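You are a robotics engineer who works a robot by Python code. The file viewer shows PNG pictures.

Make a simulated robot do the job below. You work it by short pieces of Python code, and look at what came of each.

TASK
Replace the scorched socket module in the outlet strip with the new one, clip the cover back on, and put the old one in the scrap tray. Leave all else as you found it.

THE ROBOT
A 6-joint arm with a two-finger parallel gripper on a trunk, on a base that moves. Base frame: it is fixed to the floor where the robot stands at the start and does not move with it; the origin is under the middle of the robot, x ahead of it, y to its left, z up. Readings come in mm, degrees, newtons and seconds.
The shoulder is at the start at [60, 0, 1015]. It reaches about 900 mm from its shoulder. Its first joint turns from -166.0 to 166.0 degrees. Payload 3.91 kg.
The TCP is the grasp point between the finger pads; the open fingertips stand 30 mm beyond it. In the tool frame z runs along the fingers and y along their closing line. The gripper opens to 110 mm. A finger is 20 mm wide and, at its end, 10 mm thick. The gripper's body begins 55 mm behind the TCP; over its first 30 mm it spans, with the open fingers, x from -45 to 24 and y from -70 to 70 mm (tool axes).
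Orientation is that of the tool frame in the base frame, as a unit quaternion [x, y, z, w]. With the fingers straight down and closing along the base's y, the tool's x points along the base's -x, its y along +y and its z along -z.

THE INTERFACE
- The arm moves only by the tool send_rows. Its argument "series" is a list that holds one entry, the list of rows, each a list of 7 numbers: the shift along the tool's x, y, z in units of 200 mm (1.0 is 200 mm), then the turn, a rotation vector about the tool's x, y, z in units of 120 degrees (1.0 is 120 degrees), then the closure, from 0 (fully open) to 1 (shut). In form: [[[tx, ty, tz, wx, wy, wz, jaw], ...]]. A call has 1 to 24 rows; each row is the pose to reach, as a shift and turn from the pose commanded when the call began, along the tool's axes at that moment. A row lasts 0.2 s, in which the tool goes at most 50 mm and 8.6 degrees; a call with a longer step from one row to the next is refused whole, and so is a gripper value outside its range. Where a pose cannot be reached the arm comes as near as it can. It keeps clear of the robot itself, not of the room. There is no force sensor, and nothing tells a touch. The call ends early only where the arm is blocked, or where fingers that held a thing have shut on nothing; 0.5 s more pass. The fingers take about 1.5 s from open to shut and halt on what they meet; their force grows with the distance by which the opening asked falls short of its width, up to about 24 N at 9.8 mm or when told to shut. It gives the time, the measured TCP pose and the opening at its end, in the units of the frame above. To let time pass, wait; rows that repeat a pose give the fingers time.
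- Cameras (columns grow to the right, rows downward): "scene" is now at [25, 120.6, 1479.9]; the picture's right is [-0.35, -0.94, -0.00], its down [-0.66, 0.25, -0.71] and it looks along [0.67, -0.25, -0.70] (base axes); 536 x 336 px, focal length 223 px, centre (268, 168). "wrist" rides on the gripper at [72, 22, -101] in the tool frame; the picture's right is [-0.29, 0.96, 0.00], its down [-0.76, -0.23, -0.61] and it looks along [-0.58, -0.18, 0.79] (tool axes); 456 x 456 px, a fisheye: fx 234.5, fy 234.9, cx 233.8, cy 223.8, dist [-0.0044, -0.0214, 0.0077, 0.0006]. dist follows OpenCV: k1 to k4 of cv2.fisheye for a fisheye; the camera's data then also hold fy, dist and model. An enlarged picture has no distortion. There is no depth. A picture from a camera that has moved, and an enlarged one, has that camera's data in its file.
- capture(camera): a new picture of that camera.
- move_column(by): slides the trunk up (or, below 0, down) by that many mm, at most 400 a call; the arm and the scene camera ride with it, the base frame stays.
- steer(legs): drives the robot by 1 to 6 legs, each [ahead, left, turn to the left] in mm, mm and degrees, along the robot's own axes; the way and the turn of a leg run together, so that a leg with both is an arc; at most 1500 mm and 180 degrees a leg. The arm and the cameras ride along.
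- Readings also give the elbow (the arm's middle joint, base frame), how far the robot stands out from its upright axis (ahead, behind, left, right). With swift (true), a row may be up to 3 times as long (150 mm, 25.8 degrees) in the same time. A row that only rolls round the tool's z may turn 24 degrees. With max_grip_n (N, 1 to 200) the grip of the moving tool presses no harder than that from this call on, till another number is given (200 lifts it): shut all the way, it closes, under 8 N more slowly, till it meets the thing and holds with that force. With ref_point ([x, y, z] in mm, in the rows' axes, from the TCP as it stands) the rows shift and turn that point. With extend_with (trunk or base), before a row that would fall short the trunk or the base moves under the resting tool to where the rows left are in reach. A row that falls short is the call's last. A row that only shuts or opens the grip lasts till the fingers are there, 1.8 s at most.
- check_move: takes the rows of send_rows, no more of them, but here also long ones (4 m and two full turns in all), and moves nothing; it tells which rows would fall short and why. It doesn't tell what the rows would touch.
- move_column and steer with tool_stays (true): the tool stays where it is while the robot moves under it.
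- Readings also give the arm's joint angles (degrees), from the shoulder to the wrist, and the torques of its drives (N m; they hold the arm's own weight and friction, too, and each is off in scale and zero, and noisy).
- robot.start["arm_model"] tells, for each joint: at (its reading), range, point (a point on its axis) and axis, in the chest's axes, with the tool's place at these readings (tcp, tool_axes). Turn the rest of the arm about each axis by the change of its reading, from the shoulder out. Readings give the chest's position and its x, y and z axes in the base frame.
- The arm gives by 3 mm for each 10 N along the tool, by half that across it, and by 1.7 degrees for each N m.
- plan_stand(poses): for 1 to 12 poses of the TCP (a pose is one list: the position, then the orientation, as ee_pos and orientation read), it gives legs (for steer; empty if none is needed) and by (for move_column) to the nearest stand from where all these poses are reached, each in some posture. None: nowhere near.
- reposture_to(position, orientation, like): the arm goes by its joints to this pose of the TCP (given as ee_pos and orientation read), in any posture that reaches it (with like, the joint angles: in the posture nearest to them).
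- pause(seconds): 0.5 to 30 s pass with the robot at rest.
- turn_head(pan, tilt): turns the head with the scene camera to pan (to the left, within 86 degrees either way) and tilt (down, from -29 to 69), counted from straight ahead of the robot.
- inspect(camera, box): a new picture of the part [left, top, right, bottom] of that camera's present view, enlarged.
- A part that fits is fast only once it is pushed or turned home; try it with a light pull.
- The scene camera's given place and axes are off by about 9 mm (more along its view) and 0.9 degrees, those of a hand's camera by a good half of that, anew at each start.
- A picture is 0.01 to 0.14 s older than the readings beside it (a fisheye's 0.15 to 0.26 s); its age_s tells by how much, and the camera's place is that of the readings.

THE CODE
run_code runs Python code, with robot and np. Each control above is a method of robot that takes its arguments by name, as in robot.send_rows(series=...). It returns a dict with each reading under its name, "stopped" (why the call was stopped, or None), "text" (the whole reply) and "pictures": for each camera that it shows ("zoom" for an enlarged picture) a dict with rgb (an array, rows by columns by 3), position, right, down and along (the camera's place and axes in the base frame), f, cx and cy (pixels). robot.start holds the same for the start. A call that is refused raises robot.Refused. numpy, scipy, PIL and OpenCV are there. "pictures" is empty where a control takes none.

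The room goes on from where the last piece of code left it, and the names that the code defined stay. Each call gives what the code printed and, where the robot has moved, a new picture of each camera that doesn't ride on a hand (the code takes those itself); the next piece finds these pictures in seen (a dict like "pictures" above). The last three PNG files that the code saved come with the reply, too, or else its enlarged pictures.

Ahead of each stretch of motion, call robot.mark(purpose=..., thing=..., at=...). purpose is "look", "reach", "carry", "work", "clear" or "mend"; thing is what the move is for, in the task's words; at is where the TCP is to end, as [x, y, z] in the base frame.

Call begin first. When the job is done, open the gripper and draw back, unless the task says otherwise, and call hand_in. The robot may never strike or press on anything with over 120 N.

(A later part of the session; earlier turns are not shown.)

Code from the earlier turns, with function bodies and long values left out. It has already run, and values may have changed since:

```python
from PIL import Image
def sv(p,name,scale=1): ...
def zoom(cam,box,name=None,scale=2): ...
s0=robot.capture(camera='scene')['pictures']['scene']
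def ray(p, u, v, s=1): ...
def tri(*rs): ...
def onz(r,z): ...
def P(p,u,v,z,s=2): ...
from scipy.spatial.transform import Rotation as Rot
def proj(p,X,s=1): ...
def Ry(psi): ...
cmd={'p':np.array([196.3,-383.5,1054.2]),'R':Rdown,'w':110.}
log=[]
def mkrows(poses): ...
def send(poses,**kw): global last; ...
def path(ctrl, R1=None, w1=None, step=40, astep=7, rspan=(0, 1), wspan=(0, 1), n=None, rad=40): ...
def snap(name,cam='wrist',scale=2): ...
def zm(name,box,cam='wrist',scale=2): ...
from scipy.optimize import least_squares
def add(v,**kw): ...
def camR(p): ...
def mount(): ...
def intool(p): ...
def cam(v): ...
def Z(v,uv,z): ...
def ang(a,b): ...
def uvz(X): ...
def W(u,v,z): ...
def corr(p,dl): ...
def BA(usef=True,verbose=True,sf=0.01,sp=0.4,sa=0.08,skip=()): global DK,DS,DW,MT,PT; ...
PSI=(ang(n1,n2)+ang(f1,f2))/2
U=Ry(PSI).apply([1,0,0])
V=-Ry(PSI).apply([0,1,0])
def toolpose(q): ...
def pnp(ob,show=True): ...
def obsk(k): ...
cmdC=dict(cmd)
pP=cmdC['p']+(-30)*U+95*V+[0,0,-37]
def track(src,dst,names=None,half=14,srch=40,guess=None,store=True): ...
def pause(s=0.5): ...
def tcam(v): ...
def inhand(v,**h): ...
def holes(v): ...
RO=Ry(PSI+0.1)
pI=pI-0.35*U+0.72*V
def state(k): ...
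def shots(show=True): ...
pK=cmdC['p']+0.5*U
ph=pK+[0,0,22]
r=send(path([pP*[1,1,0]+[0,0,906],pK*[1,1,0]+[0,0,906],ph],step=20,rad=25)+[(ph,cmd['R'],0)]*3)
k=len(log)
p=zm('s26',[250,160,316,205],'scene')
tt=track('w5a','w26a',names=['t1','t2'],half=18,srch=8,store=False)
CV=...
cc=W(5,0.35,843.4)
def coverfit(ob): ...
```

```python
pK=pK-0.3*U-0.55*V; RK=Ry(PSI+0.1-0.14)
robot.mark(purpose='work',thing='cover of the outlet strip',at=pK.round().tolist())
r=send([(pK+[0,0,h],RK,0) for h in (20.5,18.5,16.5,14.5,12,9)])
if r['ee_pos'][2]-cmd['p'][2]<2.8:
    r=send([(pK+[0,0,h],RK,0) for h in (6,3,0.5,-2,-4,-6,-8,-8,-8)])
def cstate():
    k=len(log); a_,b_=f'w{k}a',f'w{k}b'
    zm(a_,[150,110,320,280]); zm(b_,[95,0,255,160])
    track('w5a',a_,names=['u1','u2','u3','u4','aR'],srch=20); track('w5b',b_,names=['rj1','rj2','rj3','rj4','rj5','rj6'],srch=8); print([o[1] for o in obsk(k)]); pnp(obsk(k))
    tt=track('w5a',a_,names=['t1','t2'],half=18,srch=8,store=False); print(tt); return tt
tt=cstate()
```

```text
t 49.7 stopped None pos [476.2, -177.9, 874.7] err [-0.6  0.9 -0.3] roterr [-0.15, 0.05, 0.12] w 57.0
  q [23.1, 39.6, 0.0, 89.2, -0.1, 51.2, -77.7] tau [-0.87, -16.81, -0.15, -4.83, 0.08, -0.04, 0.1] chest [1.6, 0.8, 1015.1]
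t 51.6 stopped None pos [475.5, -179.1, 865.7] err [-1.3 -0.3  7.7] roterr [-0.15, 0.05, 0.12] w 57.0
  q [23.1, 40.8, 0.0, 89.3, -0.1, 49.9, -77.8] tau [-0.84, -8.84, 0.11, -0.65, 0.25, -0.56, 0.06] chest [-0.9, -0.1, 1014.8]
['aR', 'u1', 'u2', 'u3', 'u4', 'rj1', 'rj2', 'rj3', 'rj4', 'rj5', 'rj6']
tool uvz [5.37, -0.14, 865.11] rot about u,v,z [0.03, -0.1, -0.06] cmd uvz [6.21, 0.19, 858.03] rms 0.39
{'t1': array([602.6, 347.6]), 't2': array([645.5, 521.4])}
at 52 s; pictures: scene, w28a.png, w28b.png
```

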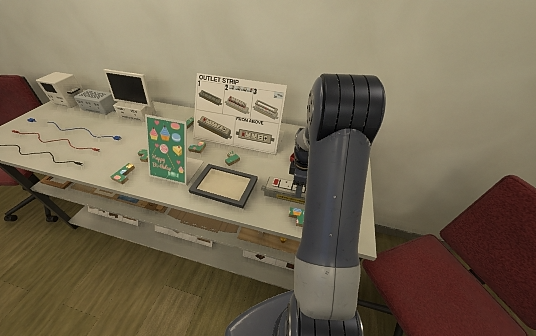

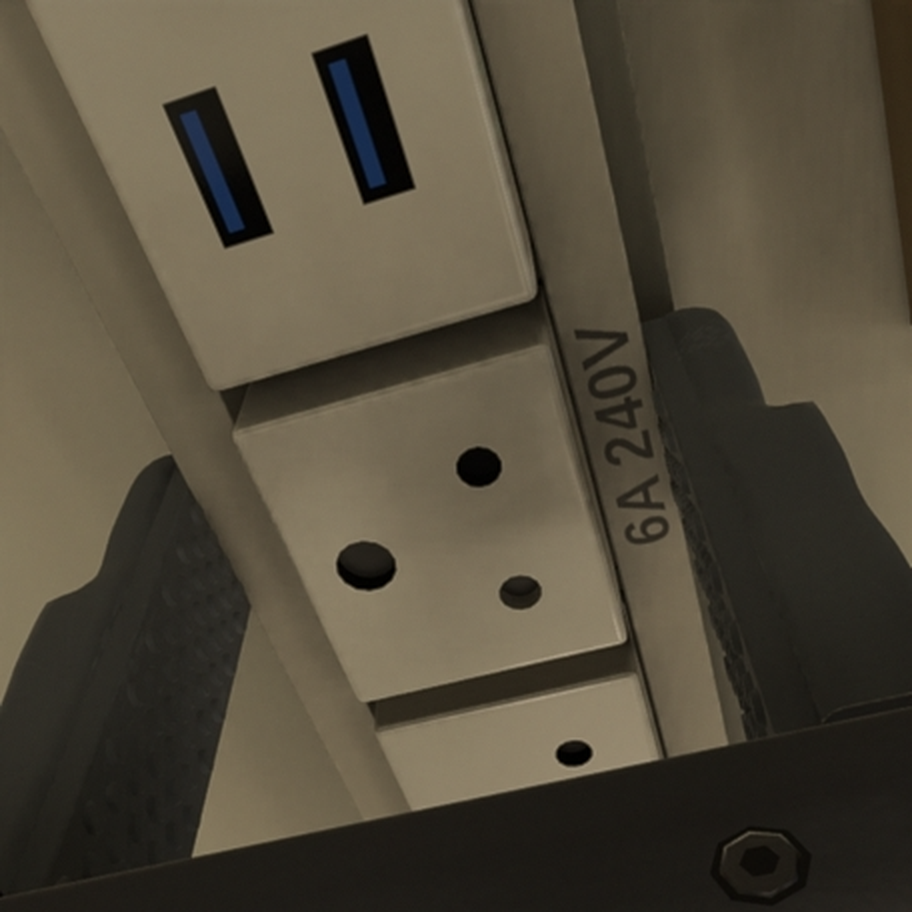

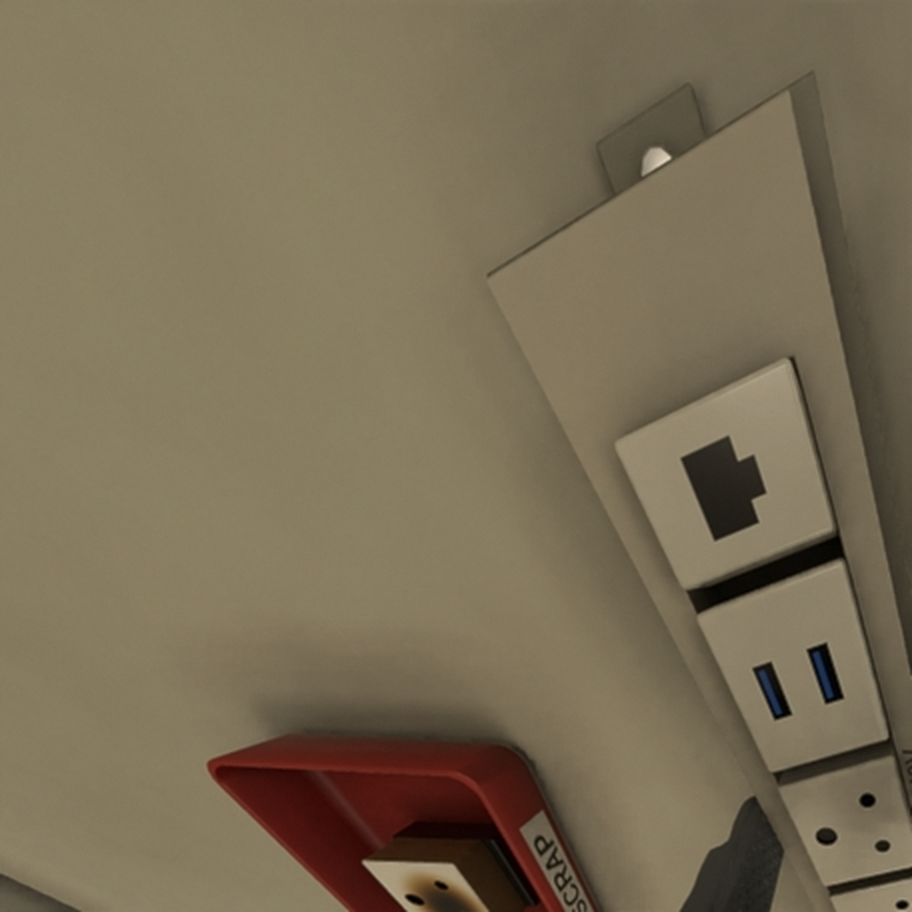

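```python
coverfit([('w28b','cn',(789,90)),('w28b','cf',(486.5,278.5)),('w28b','wn',(794,356)),('w28a','t1',tt['t1']),('w28a','t2',tt['t2'])])
r=send([(pK+[0,0,h],RK,0) for h in (-10,-11.5,-11.5,-6,-1,1,2,2,2)])
tt=cstate()
```

```text
cover offset u,v,z, rot [-0.04, -0.13, 0.15, 0.02, -0.13, 0.11] res [-0.6  0.2  0.3 -0.3  0.3 -0.3 -0.2  0.4  0.3 -0.2  0.1 -0.4]
t 53.5 stopped None pos [475.4, -179.1, 865.6] err [-1.4 -0.3 -2.4] roterr [-0.15, 0.05, 0.12] w 57.0
  q [23.1, 40.5, 0.0, 89.7, -0.1, 49.7, -77.8] tau [-0.8, -18.51, -0.03, -5.52, 0.27, 0.36, 0.0] chest [0.9, -1.0, 1013.7]
['aR', 'u1', 'u2', 'u3', 'u4', 'rj1', 'rj2', 'rj3', 'rj4', 'rj5', 'rj6']
tool uvz [5.38, -0.18, 864.98] rot about u,v,z [0.1, -0.04, -0.06] cmd uvz [6.21, 0.19, 868.03] rms 0.37
{'t1': array([601.6, 348.8]), 't2': array([645.5, 522.2])}
at 54 s; pictures: scene, w29a.png, w29b.png
```

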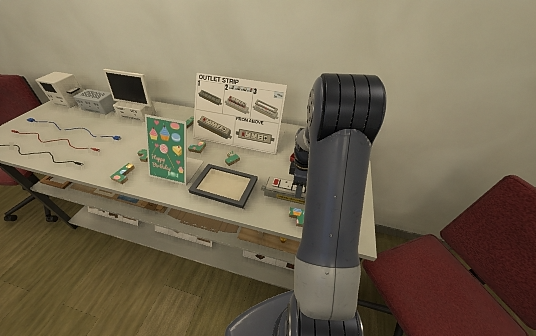

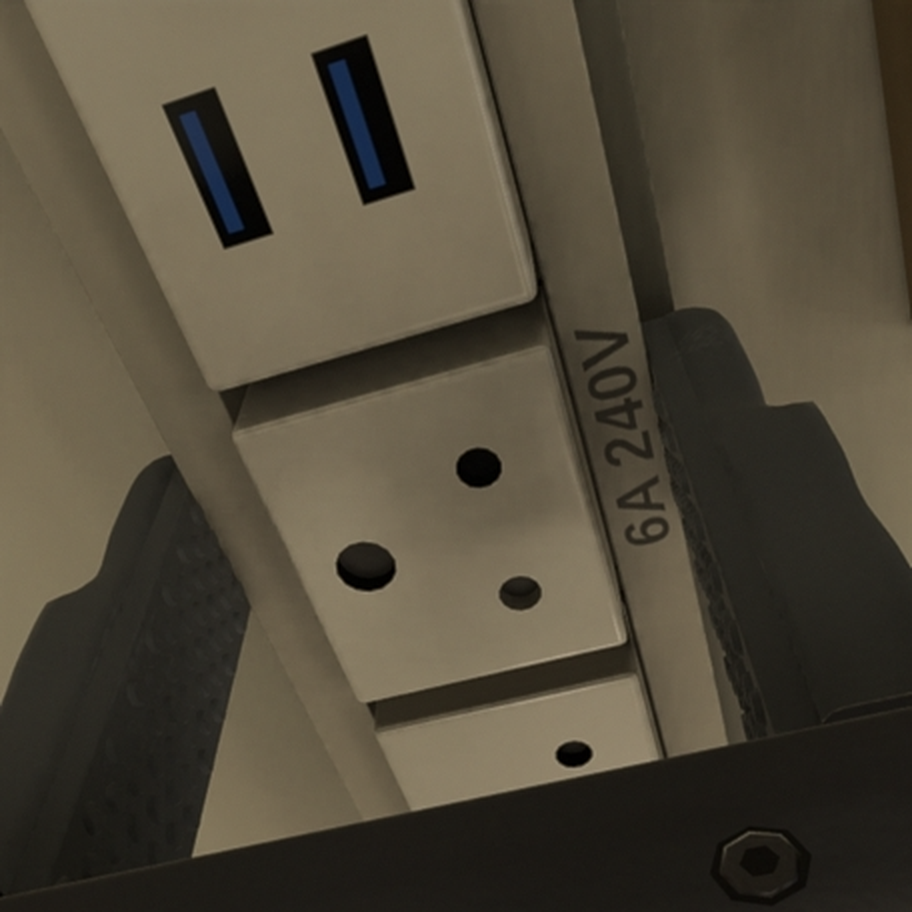

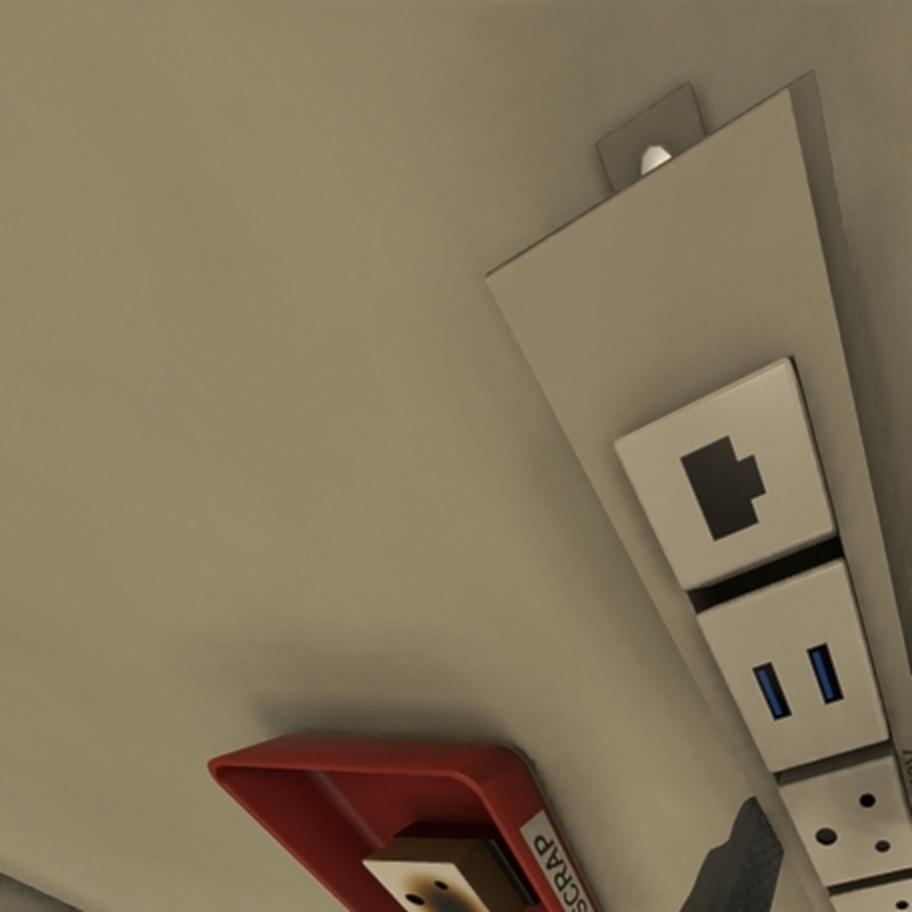

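```python
pE=[340,-320,1010]
robot.mark(purpose='clear',thing='cover of the outlet strip',at=pE)
r=send([(pK+[0,0,0.5],RK,64),(pK+[0,0,0.5],RK,76)])
r=send(path([pK+[0,0,85],pE],w1=110,wspan=(0,0.5),step=40,rad=45))
zm('f1',[260,168,340,218],'scene'); zm('f2',[280,135,370,195],'scene')
s1=robot.capture(camera='scene')['pictures']['scene']
Image.fromarray(np.vstack([s0['rgb'][55:255,:390],s1['rgb'][55:255,:390]])).resize((1170,1200),Image.LANCZOS).save('f3.png')
```

```text
t 54.4 stopped None pos [476.9, -177.2, 867.5] err [0.1 1.6 1. ] roterr [-0.15, 0.05, 0.12] w 76.1
  q [23.1, 40.5, 0.0, 89.6, -0.1, 49.8, -77.8] tau [-0.12, -15.47, -0.19, -4.19, 0.02, 0.04, 0.1] chest [0.4, -0.7, 1013.8]
t 56.9 stopped None pos [337.5, -319.4, 1009.9] err [-2.5  0.6 -0.1] roterr [-0.26, -0.0, 0.12] w 109.7
  q [48.9, 23.6, 0.0, 86.9, 0.0, 69.3, -103.6] tau [-0.94, -12.57, -0.08, -6.09, 0.03, -0.06, 0.19] chest [0.3, -0.8, 1014.6]
at 57 s; pictures: scene, f1.png, f2.png, f3.png
```

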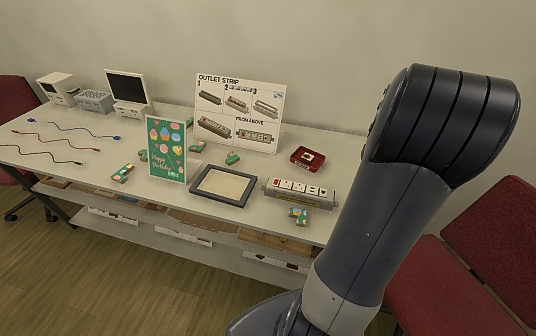

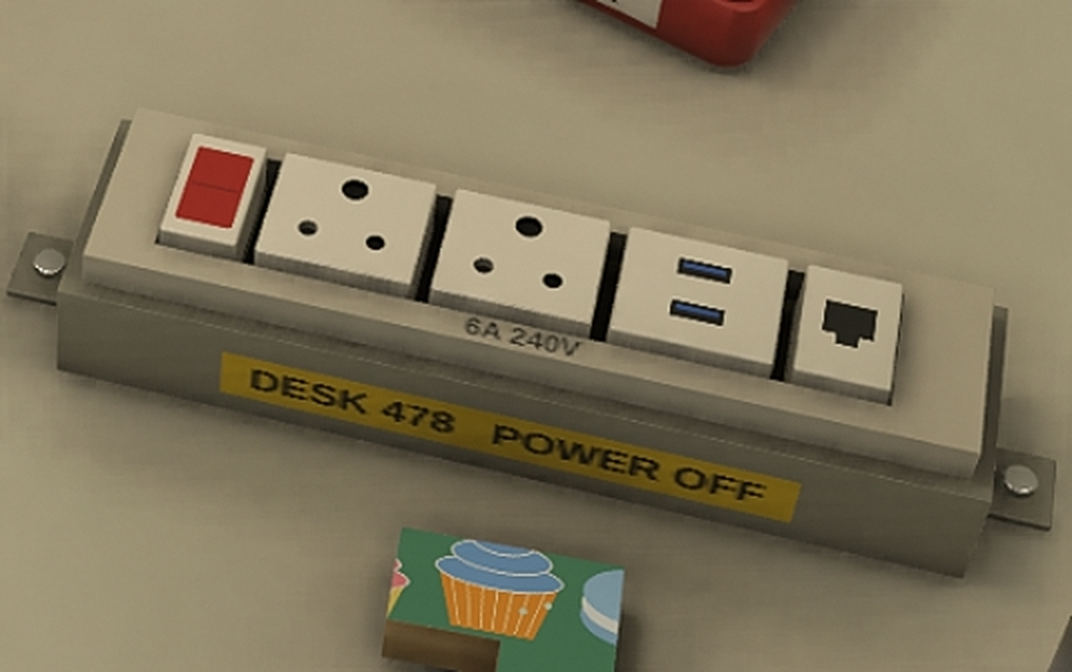

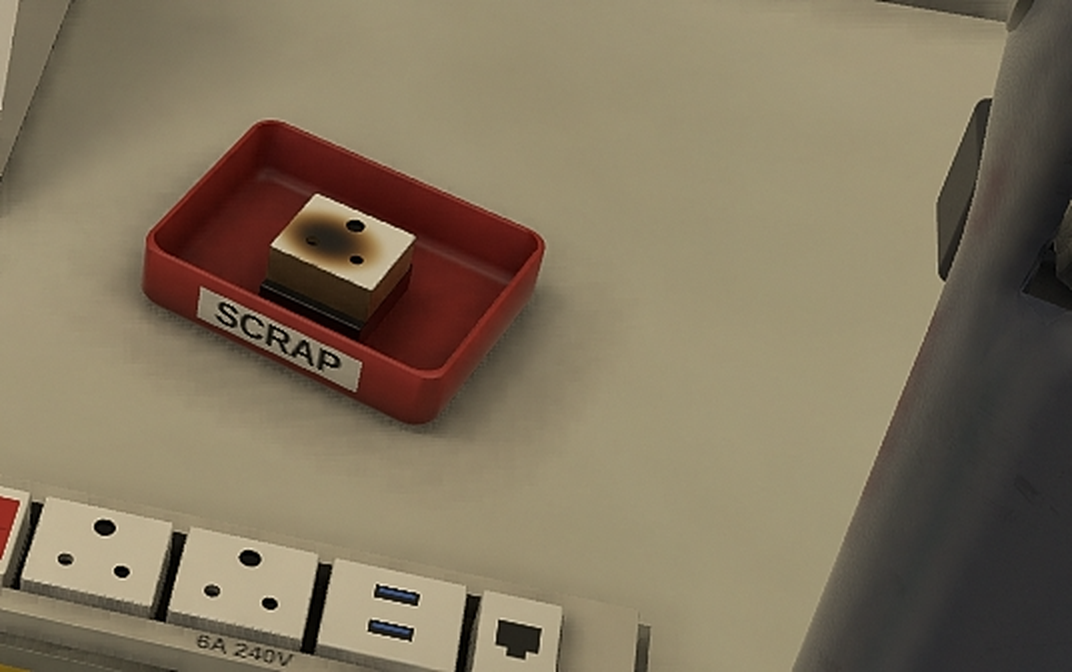

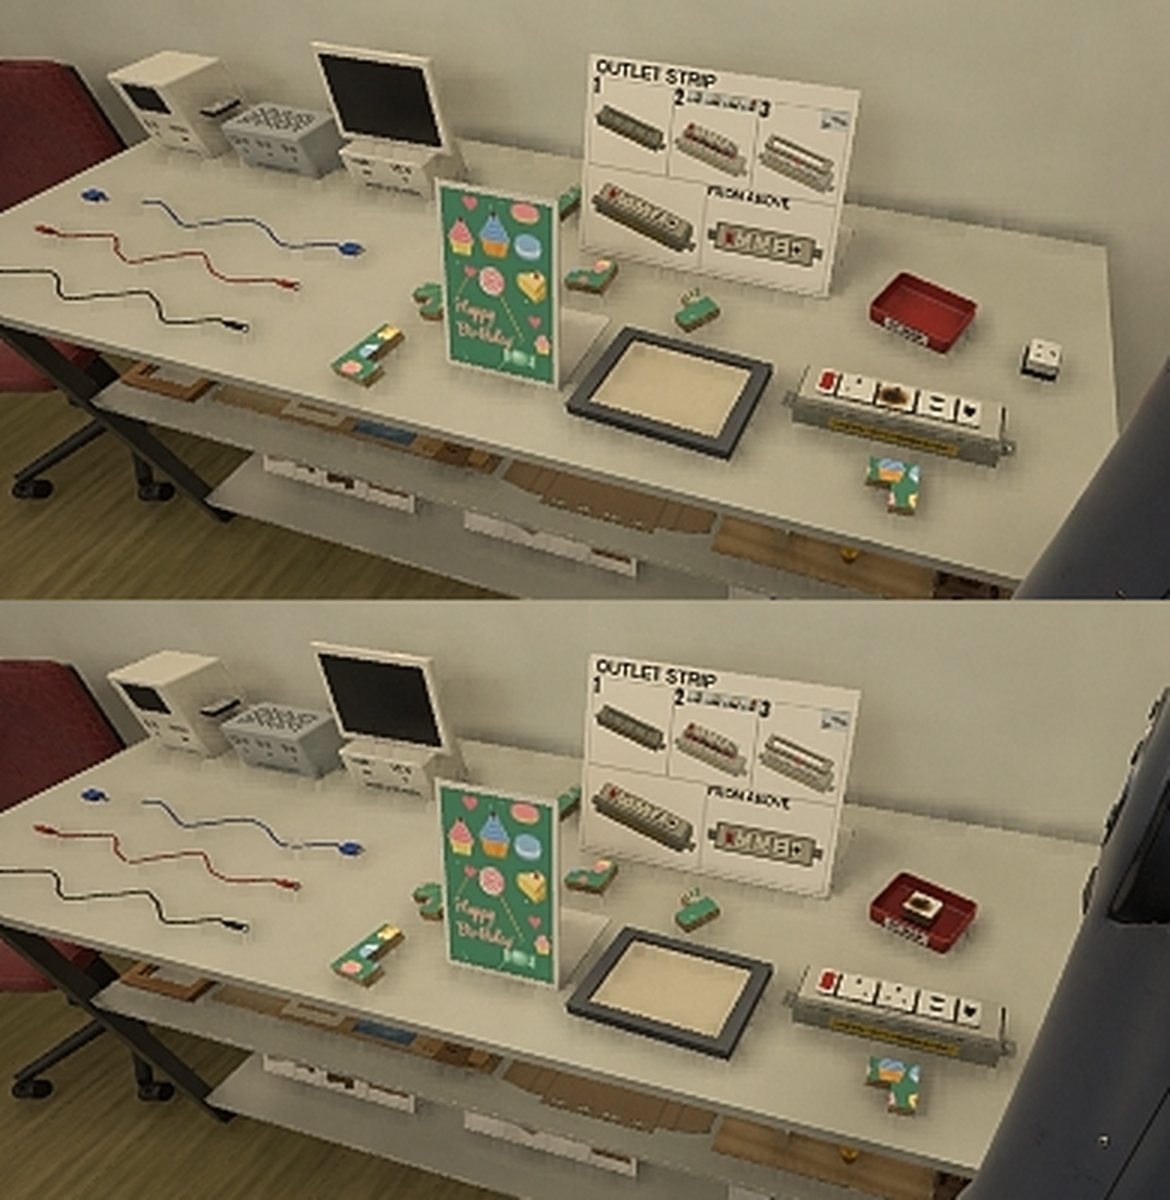

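Request:
hand_in()

```text
Handed in.
```

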